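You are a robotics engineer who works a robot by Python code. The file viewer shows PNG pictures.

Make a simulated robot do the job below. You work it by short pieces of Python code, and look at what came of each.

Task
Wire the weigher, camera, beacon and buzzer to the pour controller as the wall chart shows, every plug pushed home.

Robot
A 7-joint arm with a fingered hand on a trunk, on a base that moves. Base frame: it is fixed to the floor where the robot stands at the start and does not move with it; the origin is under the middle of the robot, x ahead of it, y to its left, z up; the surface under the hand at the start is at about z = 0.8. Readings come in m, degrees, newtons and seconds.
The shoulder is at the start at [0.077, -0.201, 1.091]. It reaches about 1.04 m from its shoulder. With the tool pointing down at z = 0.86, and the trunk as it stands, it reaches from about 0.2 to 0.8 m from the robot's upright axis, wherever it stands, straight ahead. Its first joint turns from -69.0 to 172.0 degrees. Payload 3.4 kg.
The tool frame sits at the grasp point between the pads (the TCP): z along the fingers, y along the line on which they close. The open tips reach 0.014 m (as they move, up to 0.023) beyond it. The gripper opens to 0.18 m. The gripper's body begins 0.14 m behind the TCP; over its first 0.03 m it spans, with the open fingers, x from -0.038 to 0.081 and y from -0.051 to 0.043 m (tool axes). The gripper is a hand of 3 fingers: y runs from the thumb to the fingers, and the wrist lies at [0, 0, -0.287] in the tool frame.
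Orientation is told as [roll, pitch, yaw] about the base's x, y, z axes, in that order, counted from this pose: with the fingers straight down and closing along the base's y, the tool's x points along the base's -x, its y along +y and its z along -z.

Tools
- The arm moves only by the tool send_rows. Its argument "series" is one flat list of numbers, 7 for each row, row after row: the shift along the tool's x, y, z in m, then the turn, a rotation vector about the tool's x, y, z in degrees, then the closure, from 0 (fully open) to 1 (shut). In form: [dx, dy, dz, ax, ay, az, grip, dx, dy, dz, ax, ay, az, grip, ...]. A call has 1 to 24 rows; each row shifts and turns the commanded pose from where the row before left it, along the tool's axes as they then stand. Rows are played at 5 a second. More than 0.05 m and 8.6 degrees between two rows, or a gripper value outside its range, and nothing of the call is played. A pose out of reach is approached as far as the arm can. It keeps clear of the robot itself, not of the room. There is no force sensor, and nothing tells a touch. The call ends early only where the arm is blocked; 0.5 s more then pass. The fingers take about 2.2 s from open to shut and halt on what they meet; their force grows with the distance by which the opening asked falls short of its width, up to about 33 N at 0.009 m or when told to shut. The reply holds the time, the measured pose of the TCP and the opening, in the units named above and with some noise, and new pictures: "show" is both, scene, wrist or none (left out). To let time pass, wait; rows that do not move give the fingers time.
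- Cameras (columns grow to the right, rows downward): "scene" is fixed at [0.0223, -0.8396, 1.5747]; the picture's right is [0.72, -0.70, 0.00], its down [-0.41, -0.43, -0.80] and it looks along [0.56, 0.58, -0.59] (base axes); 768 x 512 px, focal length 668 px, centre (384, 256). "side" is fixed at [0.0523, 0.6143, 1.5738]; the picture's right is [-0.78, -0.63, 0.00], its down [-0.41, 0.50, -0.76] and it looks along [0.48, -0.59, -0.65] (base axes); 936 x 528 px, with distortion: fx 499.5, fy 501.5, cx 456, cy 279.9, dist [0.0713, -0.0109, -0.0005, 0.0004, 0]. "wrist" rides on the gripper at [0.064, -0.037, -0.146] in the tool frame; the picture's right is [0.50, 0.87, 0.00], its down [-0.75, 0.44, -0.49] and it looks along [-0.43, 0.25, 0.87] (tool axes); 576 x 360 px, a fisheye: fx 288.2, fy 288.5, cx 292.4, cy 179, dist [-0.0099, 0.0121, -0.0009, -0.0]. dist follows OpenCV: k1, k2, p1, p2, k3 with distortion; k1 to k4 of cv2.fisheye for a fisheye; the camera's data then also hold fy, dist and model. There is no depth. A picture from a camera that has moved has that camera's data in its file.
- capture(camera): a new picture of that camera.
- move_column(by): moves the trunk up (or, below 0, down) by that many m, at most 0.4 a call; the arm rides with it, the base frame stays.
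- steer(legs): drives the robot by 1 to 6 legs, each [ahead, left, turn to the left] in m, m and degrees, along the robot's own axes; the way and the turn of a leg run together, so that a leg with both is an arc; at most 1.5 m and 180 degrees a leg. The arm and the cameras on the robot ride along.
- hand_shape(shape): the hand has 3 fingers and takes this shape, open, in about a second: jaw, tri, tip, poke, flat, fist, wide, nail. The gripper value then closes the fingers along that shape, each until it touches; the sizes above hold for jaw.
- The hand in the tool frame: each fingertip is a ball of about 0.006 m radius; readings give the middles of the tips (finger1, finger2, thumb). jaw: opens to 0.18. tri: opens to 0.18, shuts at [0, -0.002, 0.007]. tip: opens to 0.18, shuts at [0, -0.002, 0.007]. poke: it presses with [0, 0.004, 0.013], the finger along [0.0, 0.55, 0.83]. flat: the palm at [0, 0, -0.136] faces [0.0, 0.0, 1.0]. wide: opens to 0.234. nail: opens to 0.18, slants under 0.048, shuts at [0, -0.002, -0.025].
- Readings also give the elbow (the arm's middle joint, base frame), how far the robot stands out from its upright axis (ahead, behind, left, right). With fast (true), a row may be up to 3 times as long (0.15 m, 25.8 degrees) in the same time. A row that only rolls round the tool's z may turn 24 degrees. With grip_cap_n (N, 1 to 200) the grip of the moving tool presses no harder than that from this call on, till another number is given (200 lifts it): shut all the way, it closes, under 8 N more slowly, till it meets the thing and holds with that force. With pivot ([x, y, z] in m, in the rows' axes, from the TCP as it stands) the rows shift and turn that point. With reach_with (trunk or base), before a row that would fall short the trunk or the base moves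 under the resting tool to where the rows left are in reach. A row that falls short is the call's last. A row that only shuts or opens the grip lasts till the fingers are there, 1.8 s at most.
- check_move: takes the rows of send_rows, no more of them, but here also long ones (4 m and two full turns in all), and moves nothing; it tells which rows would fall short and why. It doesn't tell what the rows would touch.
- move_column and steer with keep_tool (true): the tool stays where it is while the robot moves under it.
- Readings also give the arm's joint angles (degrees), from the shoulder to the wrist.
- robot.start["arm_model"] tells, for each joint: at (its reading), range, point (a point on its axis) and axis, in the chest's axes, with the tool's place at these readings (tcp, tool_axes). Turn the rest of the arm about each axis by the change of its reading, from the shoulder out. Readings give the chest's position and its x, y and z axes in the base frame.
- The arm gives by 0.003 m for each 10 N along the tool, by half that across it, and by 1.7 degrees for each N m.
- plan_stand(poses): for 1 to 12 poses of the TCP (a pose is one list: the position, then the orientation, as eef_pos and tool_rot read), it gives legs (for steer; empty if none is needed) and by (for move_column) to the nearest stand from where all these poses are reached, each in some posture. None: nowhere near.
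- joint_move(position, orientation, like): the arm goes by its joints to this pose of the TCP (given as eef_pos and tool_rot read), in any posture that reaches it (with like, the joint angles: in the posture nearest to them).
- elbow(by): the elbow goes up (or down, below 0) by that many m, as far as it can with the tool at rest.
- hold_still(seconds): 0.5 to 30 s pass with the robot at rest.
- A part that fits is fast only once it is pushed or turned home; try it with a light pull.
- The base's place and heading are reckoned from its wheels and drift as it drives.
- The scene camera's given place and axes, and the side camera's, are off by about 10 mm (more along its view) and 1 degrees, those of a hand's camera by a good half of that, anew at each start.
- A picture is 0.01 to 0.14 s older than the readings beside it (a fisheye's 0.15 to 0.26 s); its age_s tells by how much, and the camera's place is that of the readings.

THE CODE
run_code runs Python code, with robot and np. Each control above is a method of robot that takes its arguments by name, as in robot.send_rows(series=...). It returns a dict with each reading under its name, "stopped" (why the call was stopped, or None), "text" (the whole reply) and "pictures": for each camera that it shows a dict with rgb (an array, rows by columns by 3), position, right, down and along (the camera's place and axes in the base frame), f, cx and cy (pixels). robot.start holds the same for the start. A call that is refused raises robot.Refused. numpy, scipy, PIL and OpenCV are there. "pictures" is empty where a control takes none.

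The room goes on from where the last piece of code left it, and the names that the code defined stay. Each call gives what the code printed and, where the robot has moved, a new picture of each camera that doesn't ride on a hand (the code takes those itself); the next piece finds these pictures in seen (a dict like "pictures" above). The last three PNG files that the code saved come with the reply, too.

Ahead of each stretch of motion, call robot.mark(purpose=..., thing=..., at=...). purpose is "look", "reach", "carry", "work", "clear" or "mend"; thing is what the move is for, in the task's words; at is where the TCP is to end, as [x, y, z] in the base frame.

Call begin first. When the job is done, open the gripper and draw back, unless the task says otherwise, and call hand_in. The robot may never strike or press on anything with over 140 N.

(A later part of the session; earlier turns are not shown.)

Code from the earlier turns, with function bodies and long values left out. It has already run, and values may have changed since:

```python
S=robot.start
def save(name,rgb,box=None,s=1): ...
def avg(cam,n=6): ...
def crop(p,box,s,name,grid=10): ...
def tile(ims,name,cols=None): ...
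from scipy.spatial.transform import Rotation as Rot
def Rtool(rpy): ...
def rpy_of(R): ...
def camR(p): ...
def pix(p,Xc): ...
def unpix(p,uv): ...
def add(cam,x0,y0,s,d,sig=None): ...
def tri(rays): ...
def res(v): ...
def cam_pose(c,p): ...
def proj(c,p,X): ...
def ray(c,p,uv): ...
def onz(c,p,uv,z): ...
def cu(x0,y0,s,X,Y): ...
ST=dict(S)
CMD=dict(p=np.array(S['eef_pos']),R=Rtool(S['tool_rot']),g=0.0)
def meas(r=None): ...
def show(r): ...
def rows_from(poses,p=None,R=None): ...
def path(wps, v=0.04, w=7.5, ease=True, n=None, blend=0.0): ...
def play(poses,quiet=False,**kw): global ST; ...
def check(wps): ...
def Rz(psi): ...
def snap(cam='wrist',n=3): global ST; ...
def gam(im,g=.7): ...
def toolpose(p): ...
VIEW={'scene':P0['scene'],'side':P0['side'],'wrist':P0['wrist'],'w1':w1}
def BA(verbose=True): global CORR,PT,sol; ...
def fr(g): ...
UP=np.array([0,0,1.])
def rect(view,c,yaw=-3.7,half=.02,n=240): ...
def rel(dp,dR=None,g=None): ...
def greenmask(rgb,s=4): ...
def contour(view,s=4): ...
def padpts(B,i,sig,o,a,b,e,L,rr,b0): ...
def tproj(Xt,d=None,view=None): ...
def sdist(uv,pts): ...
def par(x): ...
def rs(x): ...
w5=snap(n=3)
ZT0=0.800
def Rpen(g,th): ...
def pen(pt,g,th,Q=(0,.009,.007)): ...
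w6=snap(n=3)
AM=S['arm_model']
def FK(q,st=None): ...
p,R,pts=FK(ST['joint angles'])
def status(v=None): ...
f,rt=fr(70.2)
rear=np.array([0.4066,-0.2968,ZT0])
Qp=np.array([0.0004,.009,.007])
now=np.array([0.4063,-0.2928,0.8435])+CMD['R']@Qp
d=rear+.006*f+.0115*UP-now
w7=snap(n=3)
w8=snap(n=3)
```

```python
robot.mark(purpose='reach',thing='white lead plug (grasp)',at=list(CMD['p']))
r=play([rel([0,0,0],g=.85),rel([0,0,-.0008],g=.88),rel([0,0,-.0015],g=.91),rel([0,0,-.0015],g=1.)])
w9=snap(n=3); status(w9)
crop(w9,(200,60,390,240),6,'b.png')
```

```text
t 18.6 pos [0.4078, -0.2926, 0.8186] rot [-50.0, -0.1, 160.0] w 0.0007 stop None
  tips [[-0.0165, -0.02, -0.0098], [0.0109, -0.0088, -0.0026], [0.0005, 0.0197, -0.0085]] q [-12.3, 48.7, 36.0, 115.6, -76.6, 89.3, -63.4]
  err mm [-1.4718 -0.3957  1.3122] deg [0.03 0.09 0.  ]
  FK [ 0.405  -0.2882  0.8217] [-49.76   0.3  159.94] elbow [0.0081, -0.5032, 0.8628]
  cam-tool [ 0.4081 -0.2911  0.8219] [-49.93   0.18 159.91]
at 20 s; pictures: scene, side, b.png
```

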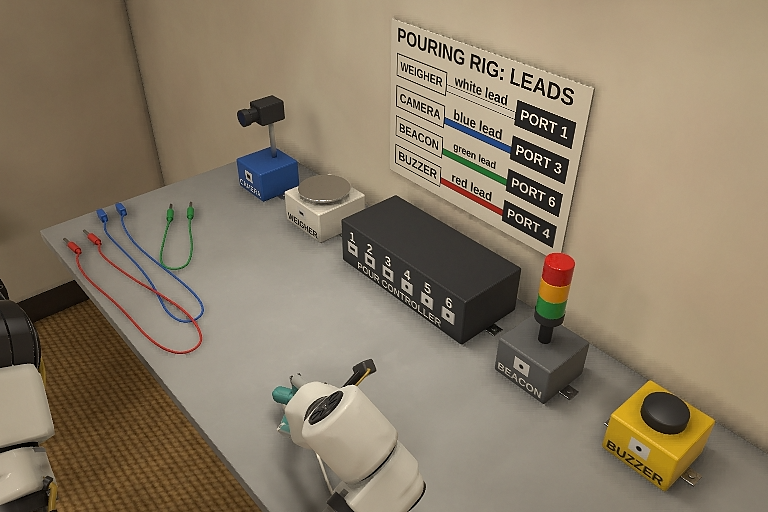

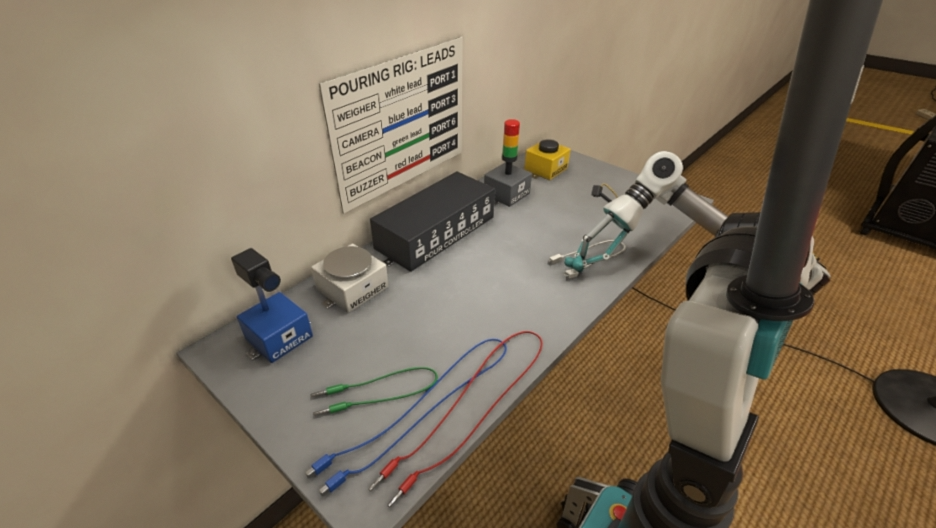

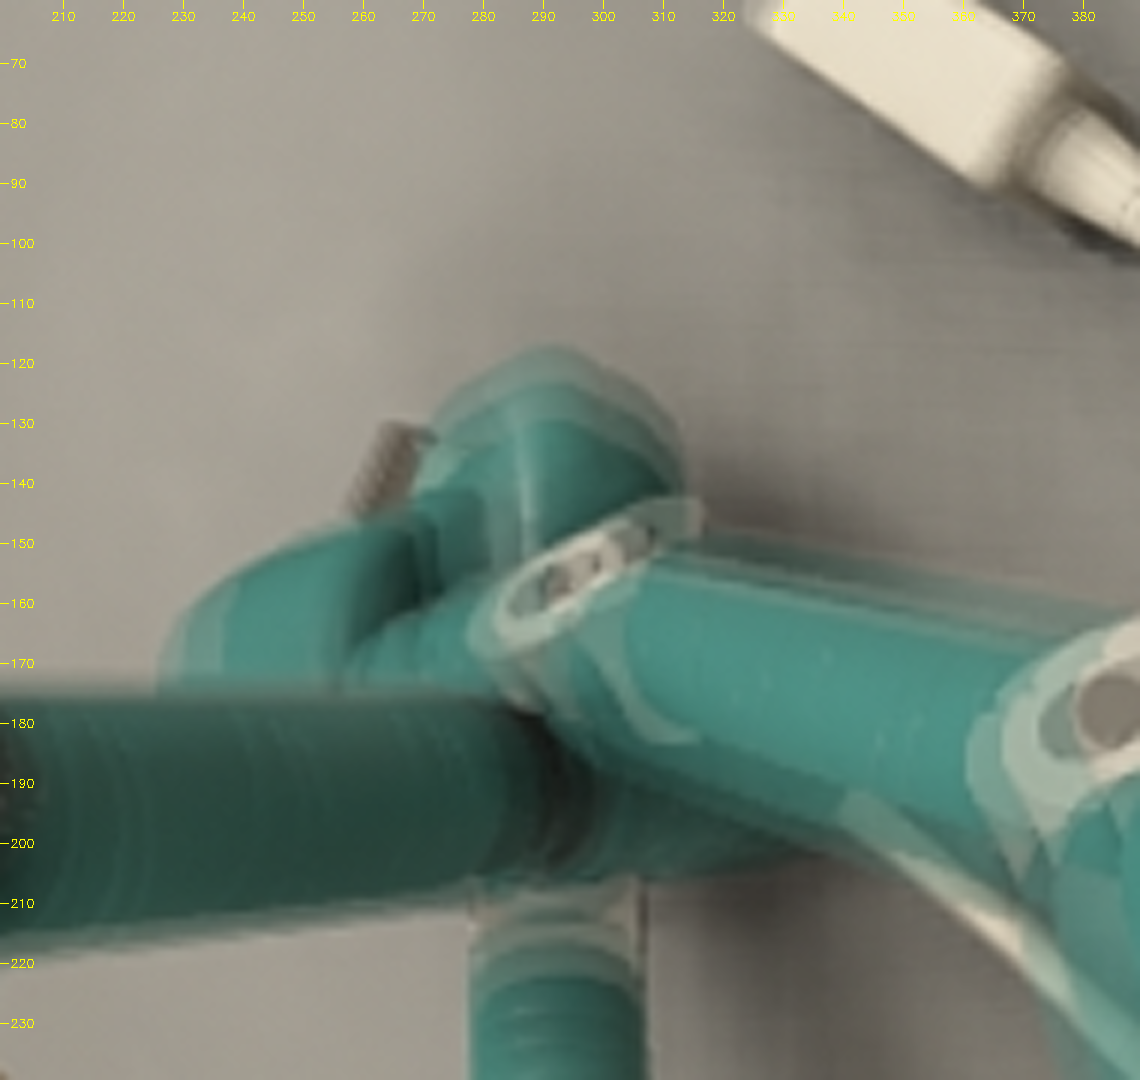

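```python
w10=snap(n=1); status(w10)
save('b.png',w10['rgb'],None,2)
tile([crop(snap('side'),(535,215,645,300),7,None),crop(snap('scene'),(240,350,340,450),6,None)],'c.png')
print(ST['text'])
```

```text
FK [ 0.405  -0.2882  0.8217] [-49.76   0.3  159.94] elbow [0.0081, -0.5032, 0.8628]
  cam-tool [ 0.4084 -0.2897  0.8235] [-50.01   0.2  159.86]
clock: 18.6
eef_pos: [0.4078, -0.2926, 0.8186]
tool_rot: [-50.0, -0.1, 160.0]
gripper_width: 0.0007
shape: jaw
fingertips: [[-0.0165, -0.02, -0.0098], [0.0109, -0.0088, -0.0026], [0.0005, 0.0197, -0.0085]]
joint angles: [-12.3, 48.7, 36.0, 115.6, -76.6, 89.3, -63.4]
elbow: [0.0081, -0.5032, 0.8628]
joints allow a turn about the tool's z of: [250.0, -110.0]
trunk travel left (down, up): [-0.2, 0.342]
robot x, y, heading: [0.0008, -0.002, -0.1]
stands out: [0.454, 0.256, 0.238, 0.606]
chest position: [0.0595, -0.0059, 1.0925]
chest axes: [[0.9809, 0.001, -0.1943], [0.0001, 1.0, 0.0055], [0.1943, -0.0054, 0.9809]]
at 26 s; pictures: b.png, c.png
```

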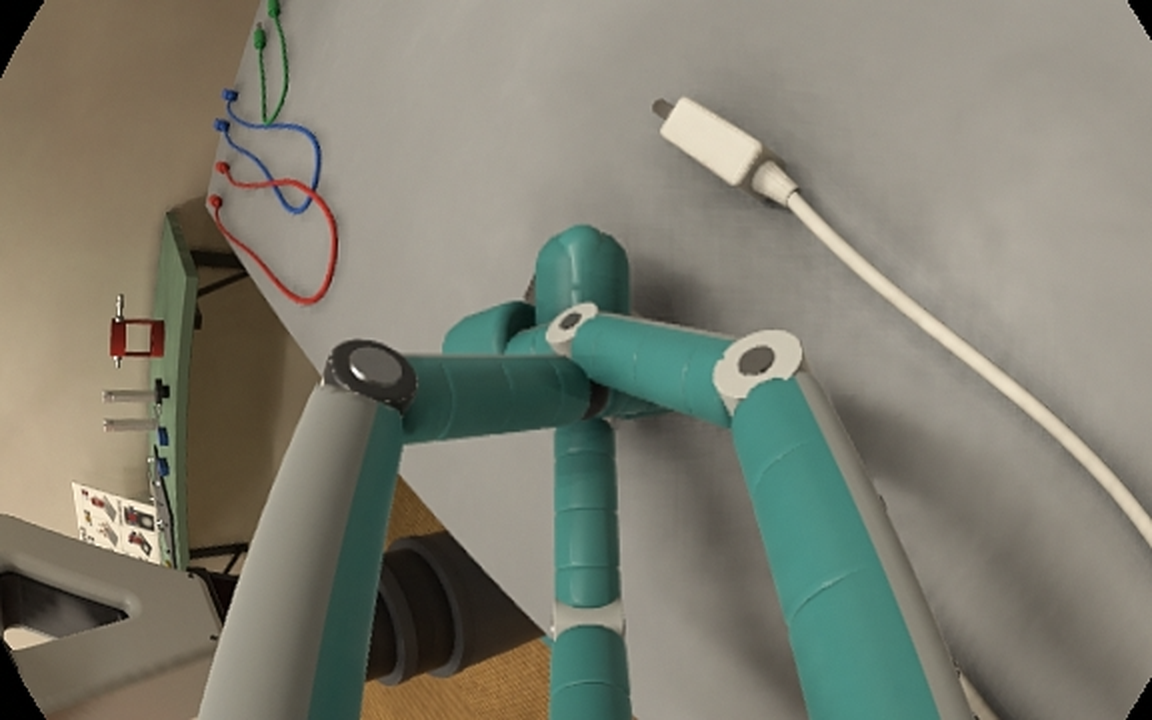

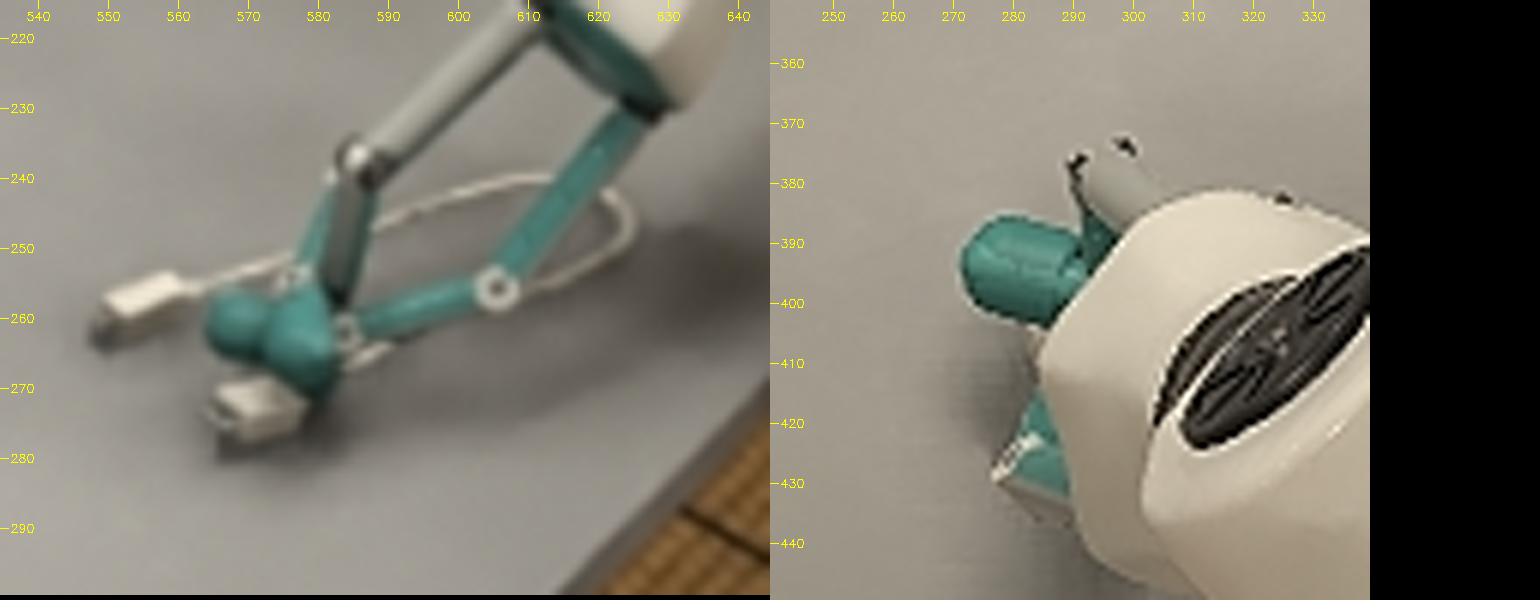

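```python
robot.mark(purpose='mend',thing='white lead plug',at=list(CMD['p']+[0,0,.022]))
r=play([rel([0,0,.006],g=.97),rel([0,0,.014],g=.9),rel([0,0,.02],g=.81),rel([0,0,.022],g=.81),rel([0,0,.022],g=.81)])
w11=snap(n=2); status(w11)
crop(w11,(200,60,390,240),6,'b.png')
crop(snap('side'),(535,225,645,300),10,'c.png')
```

```text
t 27.9 pos [0.408, -0.2916, 0.8405] rot [-50.0, 0.1, 159.9] w 0.0328 stop None
  tips [[0.0201, 0.011, 0.0068], [-0.0206, 0.0116, 0.0073], [-0.0001, -0.0228, 0.0088]] q [-11.3, 50.4, 37.1, 116.5, -74.9, 89.9, -60.8]
  err mm [-1.2718  0.6043  1.2122] deg [-0.03 -0.09 -0.1 ]
  FK [ 0.4055 -0.2873  0.8431] [-49.79   0.34 159.99] elbow [0.0141, -0.5062, 0.8669]
  cam-tool [ 0.4089 -0.2919  0.8394] [-49.95   0.11 159.94]
at 28 s; pictures: scene, side, b.png, c.png
```

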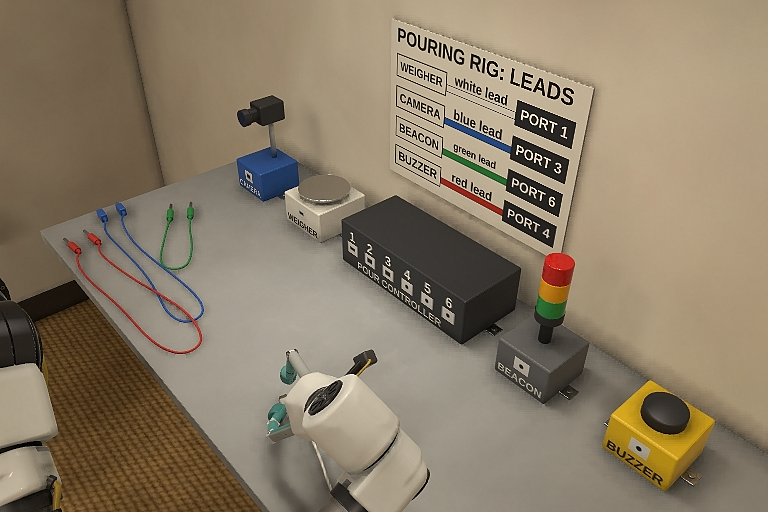

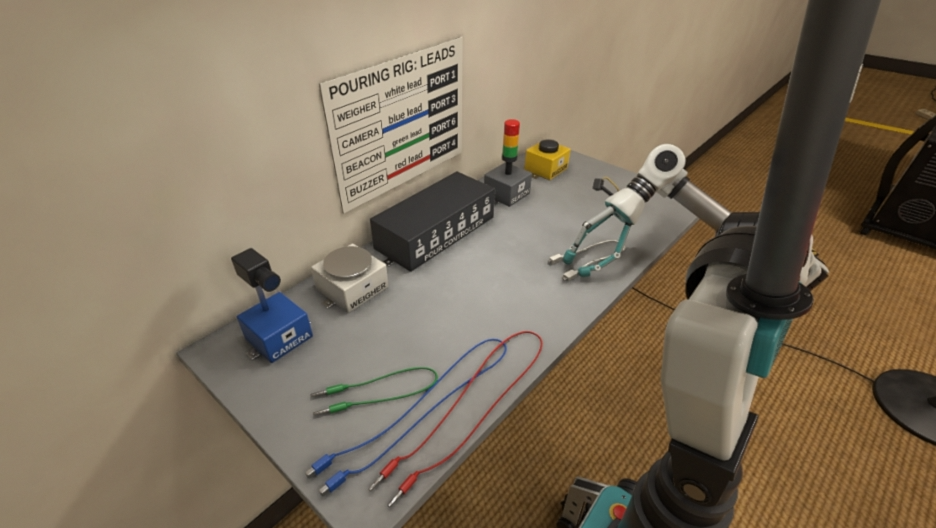

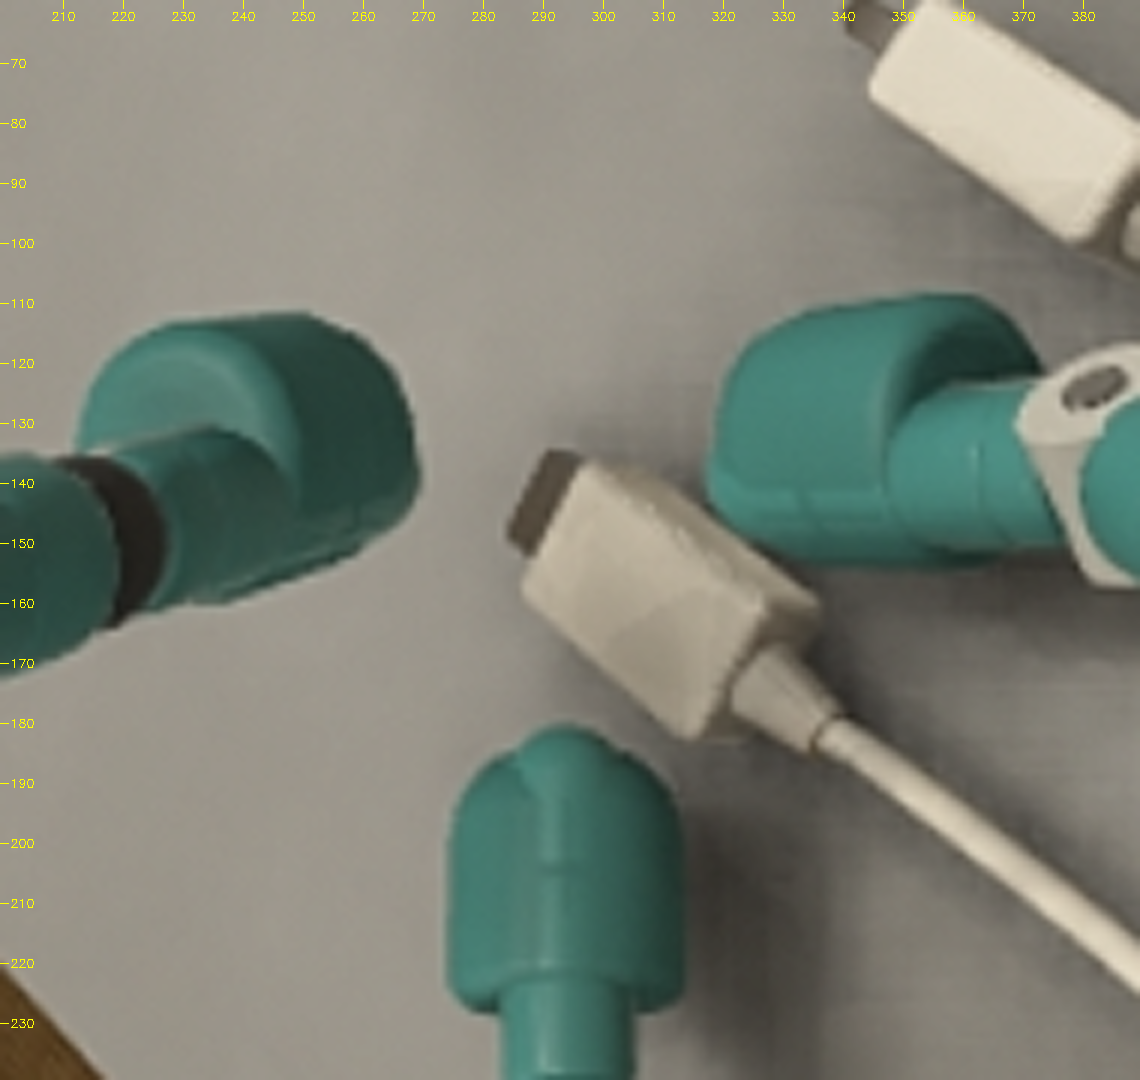

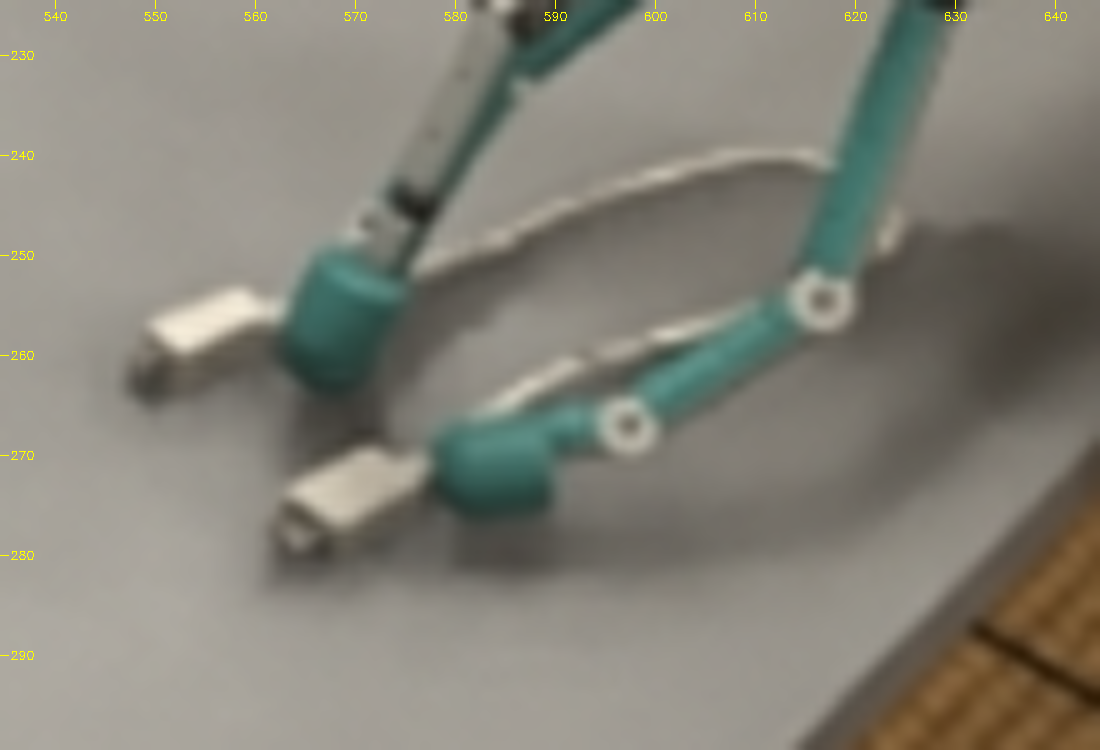

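```python
pts=np.array([onz('wrist',w11,cu(200,60,6,*q),ZT0+.012) for q in [(522,590),(590,463),(688,744),(766,605)]]); print(pts)
fd=(pts[0]+pts[1]-pts[2]-pts[3])/2; g=np.degrees(np.arctan2(fd[1],fd[0])); print(g,np.linalg.norm(fd),np.linalg.norm(pts[0]-pts[1]),np.linalg.norm(pts[2]-pts[3]))
o,d=ray('wrist',w11,cu(200,60,6,821,607)); t=(pts[3]-o)[:2]@d[:2]/(d[:2]@d[:2]); print('bottom',o+t*d)
print([onz('wrist',w11,cu(200,60,6,*q),ZT0+.007) for q in [(548,449),(505,535)]])
rear=(pts[2]+pts[3])/2; rear[2]=ZT0; f,rt=fr(g)
for th in (58,62): print(check([(*pen(rear+.009*f+.008*UP,g,th),.81)]))
```

```text
[[ 0.4034 -0.2602  0.812 ]
 [ 0.4197 -0.2648  0.812 ]
 [ 0.3957 -0.2886  0.812 ]
 [ 0.4125 -0.2928  0.812 ]]
75.21891767188086 0.02913371917044751 0.016945343059454672 0.01724600056104491
bottom [ 0.4129 -0.2927  0.8018]
[array([ 0.419 , -0.2536,  0.807 ]), array([ 0.4075, -0.2507,  0.807 ])]
every row is in reach
fingertips at the last pose, as now bent (base frame): [[0.425, -0.287, 0.808], [0.385, -0.276, 0.807], [0.41, -0.264, 0.836]]
every row is in reach
fingertips at the last pose, as now bent (base frame): [[0.425, -0.287, 0.808], [0.386, -0.276, 0.807], [0.41, -0.266, 0.837]]
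at 28 s; pictures: scene, side
```

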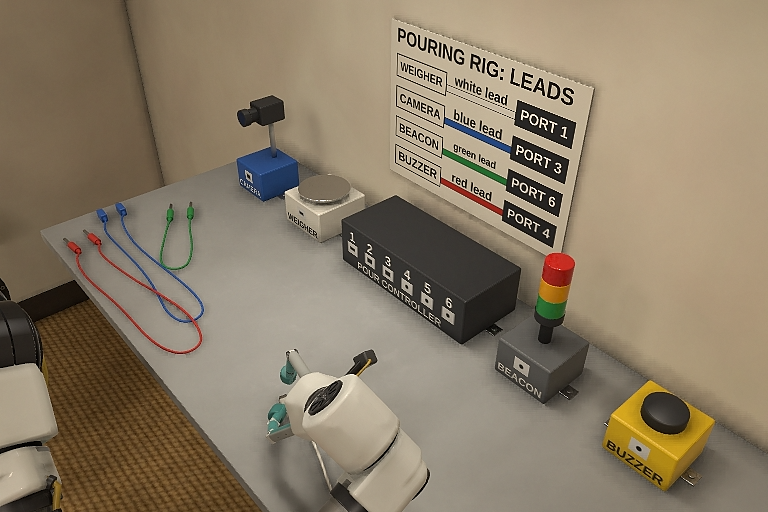

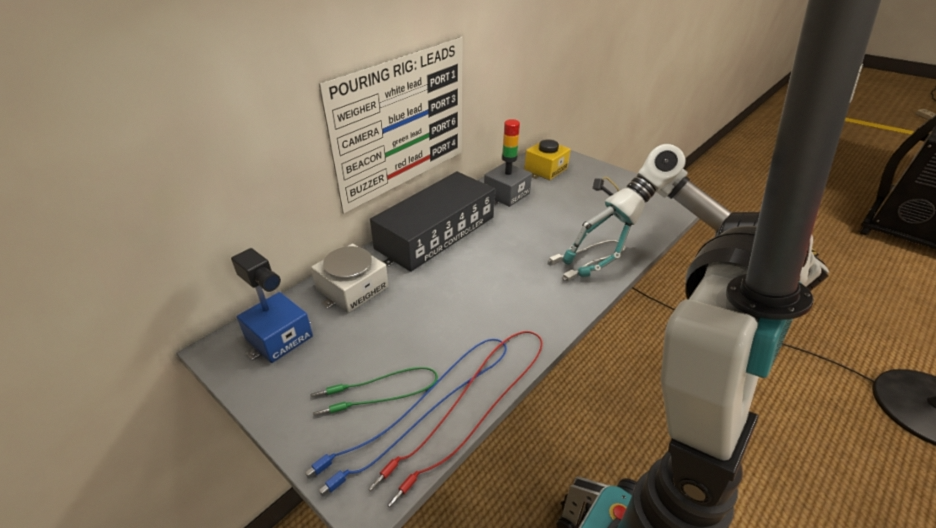

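```python
OFF=np.array([-.0012,.0006,.0012])   # measured minus commanded
tp,tR=pen(rear+.009*f+.0063*UP,g,58,Q=(0,.0088,.007)); tp=tp-OFF
robot.mark(purpose='mend',thing='white lead plug',at=list(tp))
r=play(path([(tp+[0,0,.012],tR,.81),(tp,tR,.81)],v=.004,w=3,ease=False))
w12=snap(n=2); status(w12)
crop(w12,(200,60,390,240),6,'b.png')
p,R=meas(); print(p+np.array(ST['fingertips'])@R.T)
```

```text
t 29.9 pos [0.4063, -0.2839, 0.8187] rot [-58.1, 0.1, 165.3] w 0.0331 stop None
  tips [[0.0199, 0.0106, 0.0076], [-0.02, 0.0107, 0.0078], [-0.0001, -0.0228, 0.0088]] q [-9.9, 46.1, 32.3, 110.1, -71.0, 91.2, -72.1]
  err mm [-0.979  -0.0732  2.4277] deg [ 0.07 -0.12  0.08]
  FK [ 0.4037 -0.2803  0.8217] [-57.92   0.32 165.28] elbow [0.0121, -0.4887, 0.8439]
  cam-tool [ 0.4065 -0.2837  0.8179] [-58.11   0.07 165.24]
[[ 0.4258 -0.2881  0.8057]
 [ 0.3872 -0.2779  0.8055]
 [ 0.4111 -0.265   0.8334]]
at 30 s; pictures: scene, side, b.png
```

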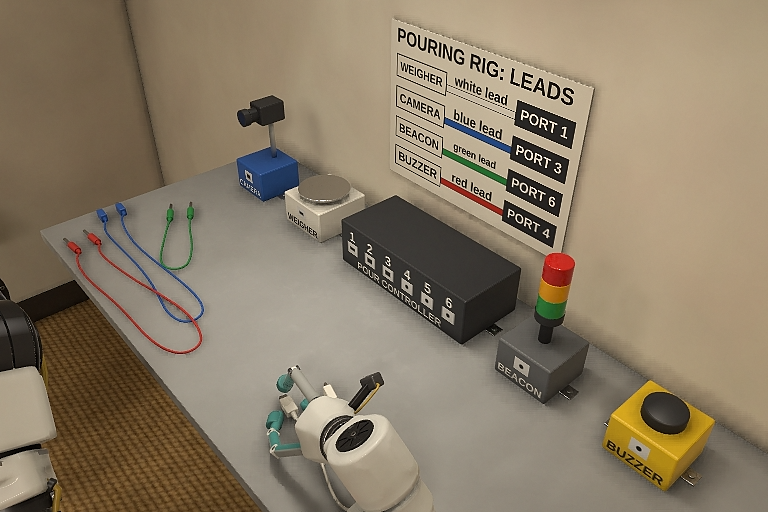

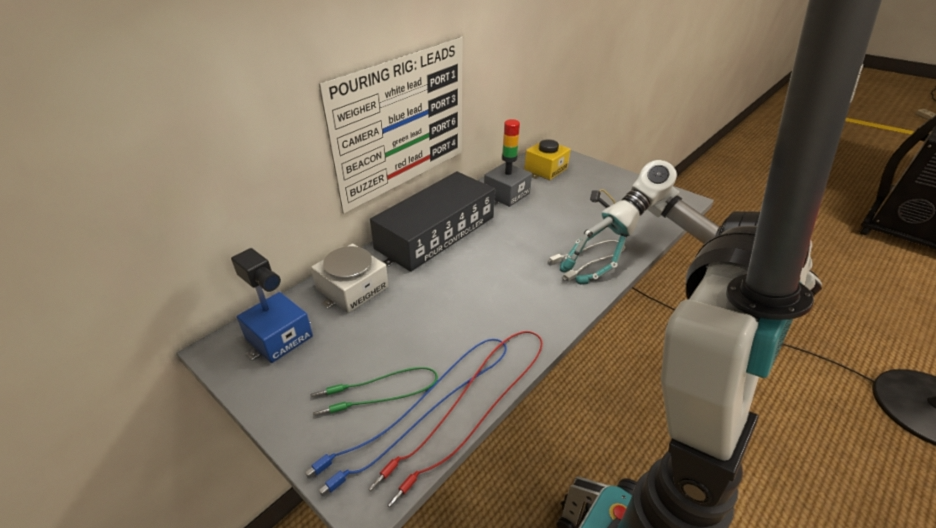

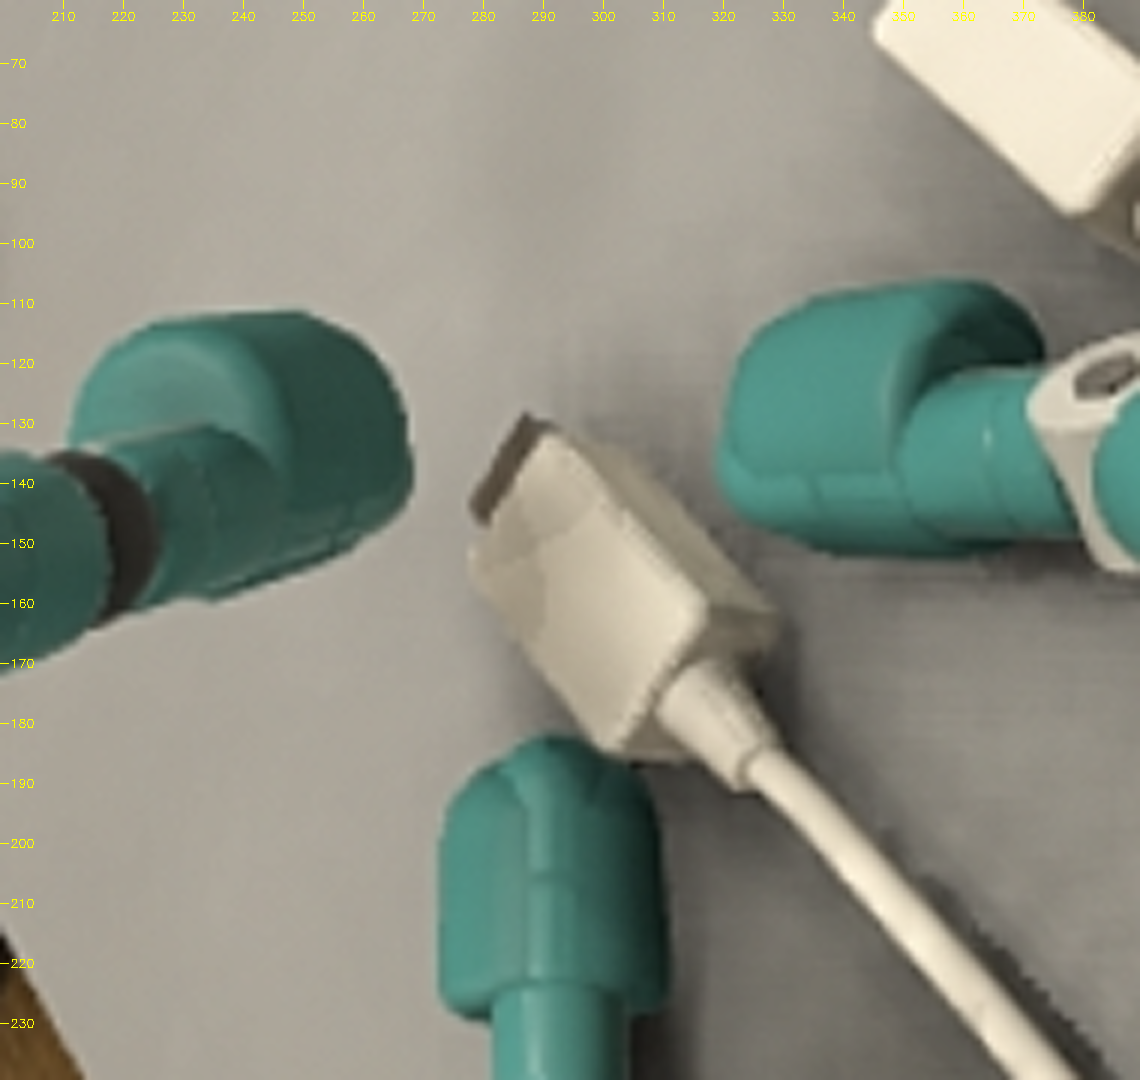

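```python
r=play([rel([0,0,0],g=.85),rel([0,0,0],g=.89),rel([0,0,0],g=.89),rel([0,0,0],g=.89)],grip_cap_n=7)
w13=snap(n=1); status(w13)
crop(w13,(200,60,390,240),6,'b.png')
p,R=meas(); print(p+np.array(ST['fingertips'])@R.T); print(ST['text'])
```

```text
t 35.9 pos [0.4067, -0.2833, 0.8165] rot [-58.1, 0.1, 165.3] w 0.024 stop None
  tips [[0.0137, 0.0051, 0.0048], [-0.0126, 0.0041, 0.0059], [-0.0007, -0.0107, 0.0044]] q [-9.9, 46.0, 32.3, 110.1, -71.1, 91.2, -72.1]
  err mm [-0.579   0.5268  0.2277] deg [ 0.07 -0.12  0.08]
  FK [ 0.4038 -0.2802  0.8209] [-57.91   0.29 165.22] elbow [0.0104, -0.4906, 0.8403]
  cam-tool [ 0.4059 -0.2837  0.8177] [-58.08   0.11 165.25]
[[ 0.4203 -0.2854  0.8097]
 [ 0.3952 -0.2774  0.8099]
 [ 0.4084 -0.274   0.8233]]
clock: 35.9
eef_pos: [0.4067, -0.2833, 0.8165]
tool_rot: [-58.1, 0.1, 165.3]
gripper_width: 0.024
shape: jaw
fingertips: [[0.0137, 0.0051, 0.0048], [-0.0126, 0.0041, 0.0059], [-0.0007, -0.0107, 0.0044]]
joint angles: [-9.9, 46.0, 32.3, 110.1, -71.1, 91.2, -72.1]
elbow: [0.0104, -0.4906, 0.8403]
joints allow a turn about the tool's z of: [270.0, -100.0]
trunk travel left (down, up): [-0.2, 0.342]
robot x, y, heading: [0.0009, -0.002, -0.1]
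stands out: [0.458, 0.256, 0.238, 0.613]
chest position: [0.0597, -0.0061, 1.0926]
chest axes: [[0.9809, 0.0011, -0.1944], [0.0, 1.0, 0.0057], [0.1944, -0.0056, 0.9809]]
at 36 s; pictures: scene, side, b.png
```

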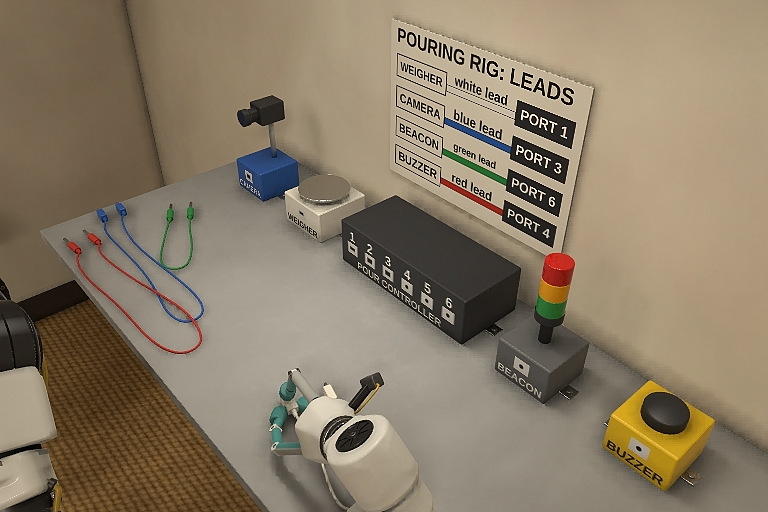

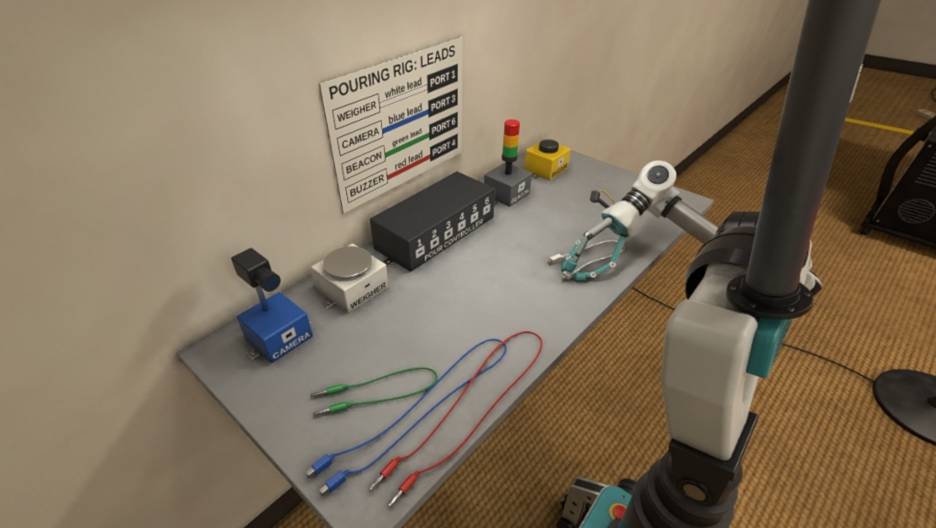

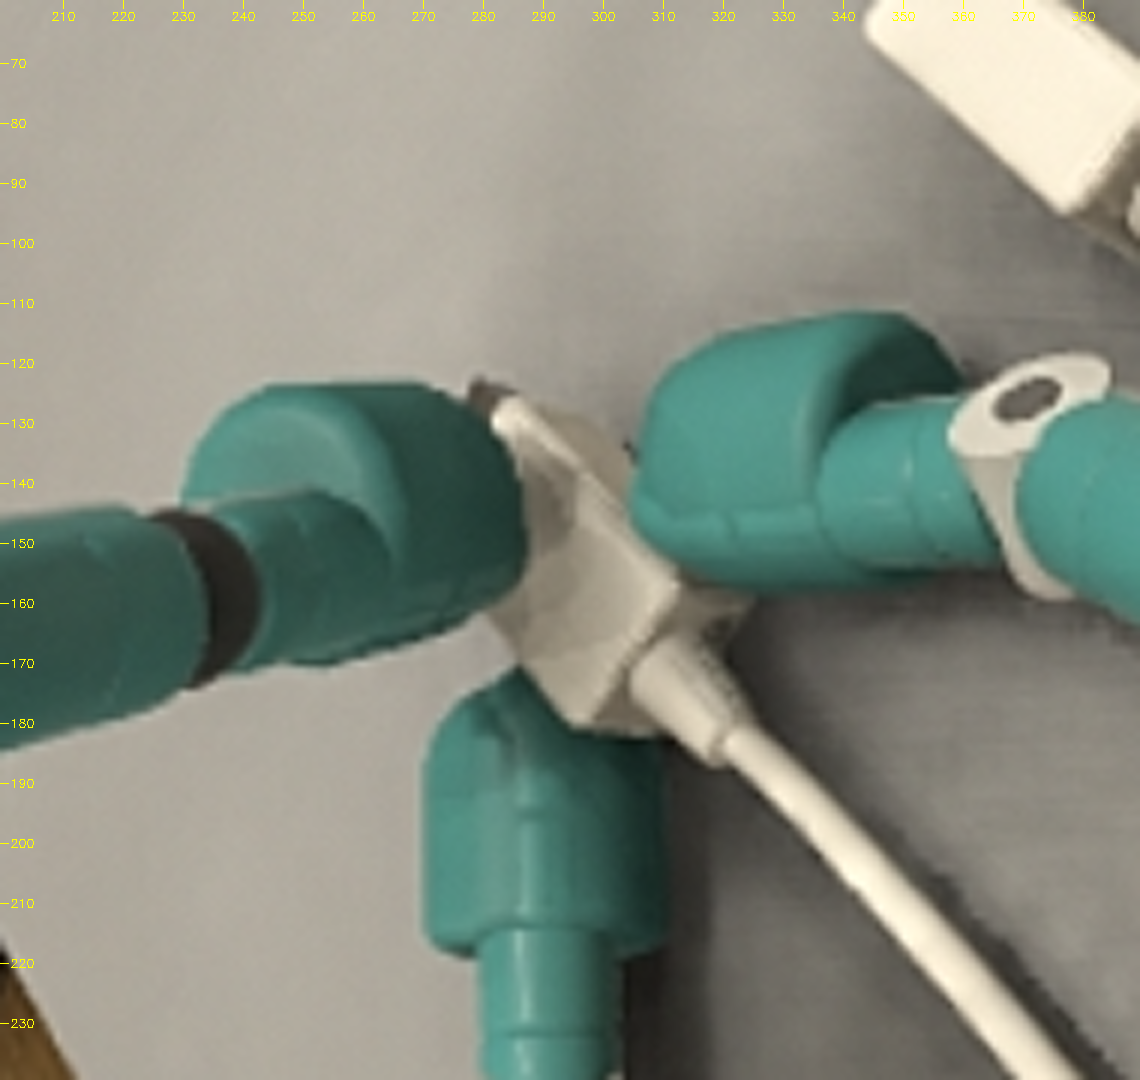

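```python
robot.mark(purpose='carry',thing='white lead plug',at=list(CMD['p']+[0,0,.04]))
r=play(path([rel([0,0,.04])],v=.008))
w14=snap(n=3); status(w14)
crop(w14,(230,90,370,220),8,'b.png')
tile([crop(snap('side'),(535,215,645,300),7,None),crop(snap('scene'),(240,330,340,430),6,None)],'c.png')
```

```text
t 38.0 pos [0.4056, -0.2829, 0.8582] rot [-58.0, 0.1, 165.3] w 0.024 stop None
  tips [[0.0137, 0.0051, 0.0048], [-0.0126, 0.0041, 0.0059], [-0.0007, -0.0107, 0.0044]] q [-8.6, 48.8, 34.5, 112.3, -68.1, 91.9, -67.1]
  err mm [-1.679   0.9268  1.9277] deg [-0.03 -0.1   0.08]
  FK [ 0.4023 -0.2791  0.8604] [-57.86   0.22 165.31] elbow [0.0207, -0.5027, 0.8544]
  cam-tool [ 0.4058 -0.2825  0.8577] [-58.09   0.04 165.13]
at 38 s; pictures: scene, side, b.png, c.png
```

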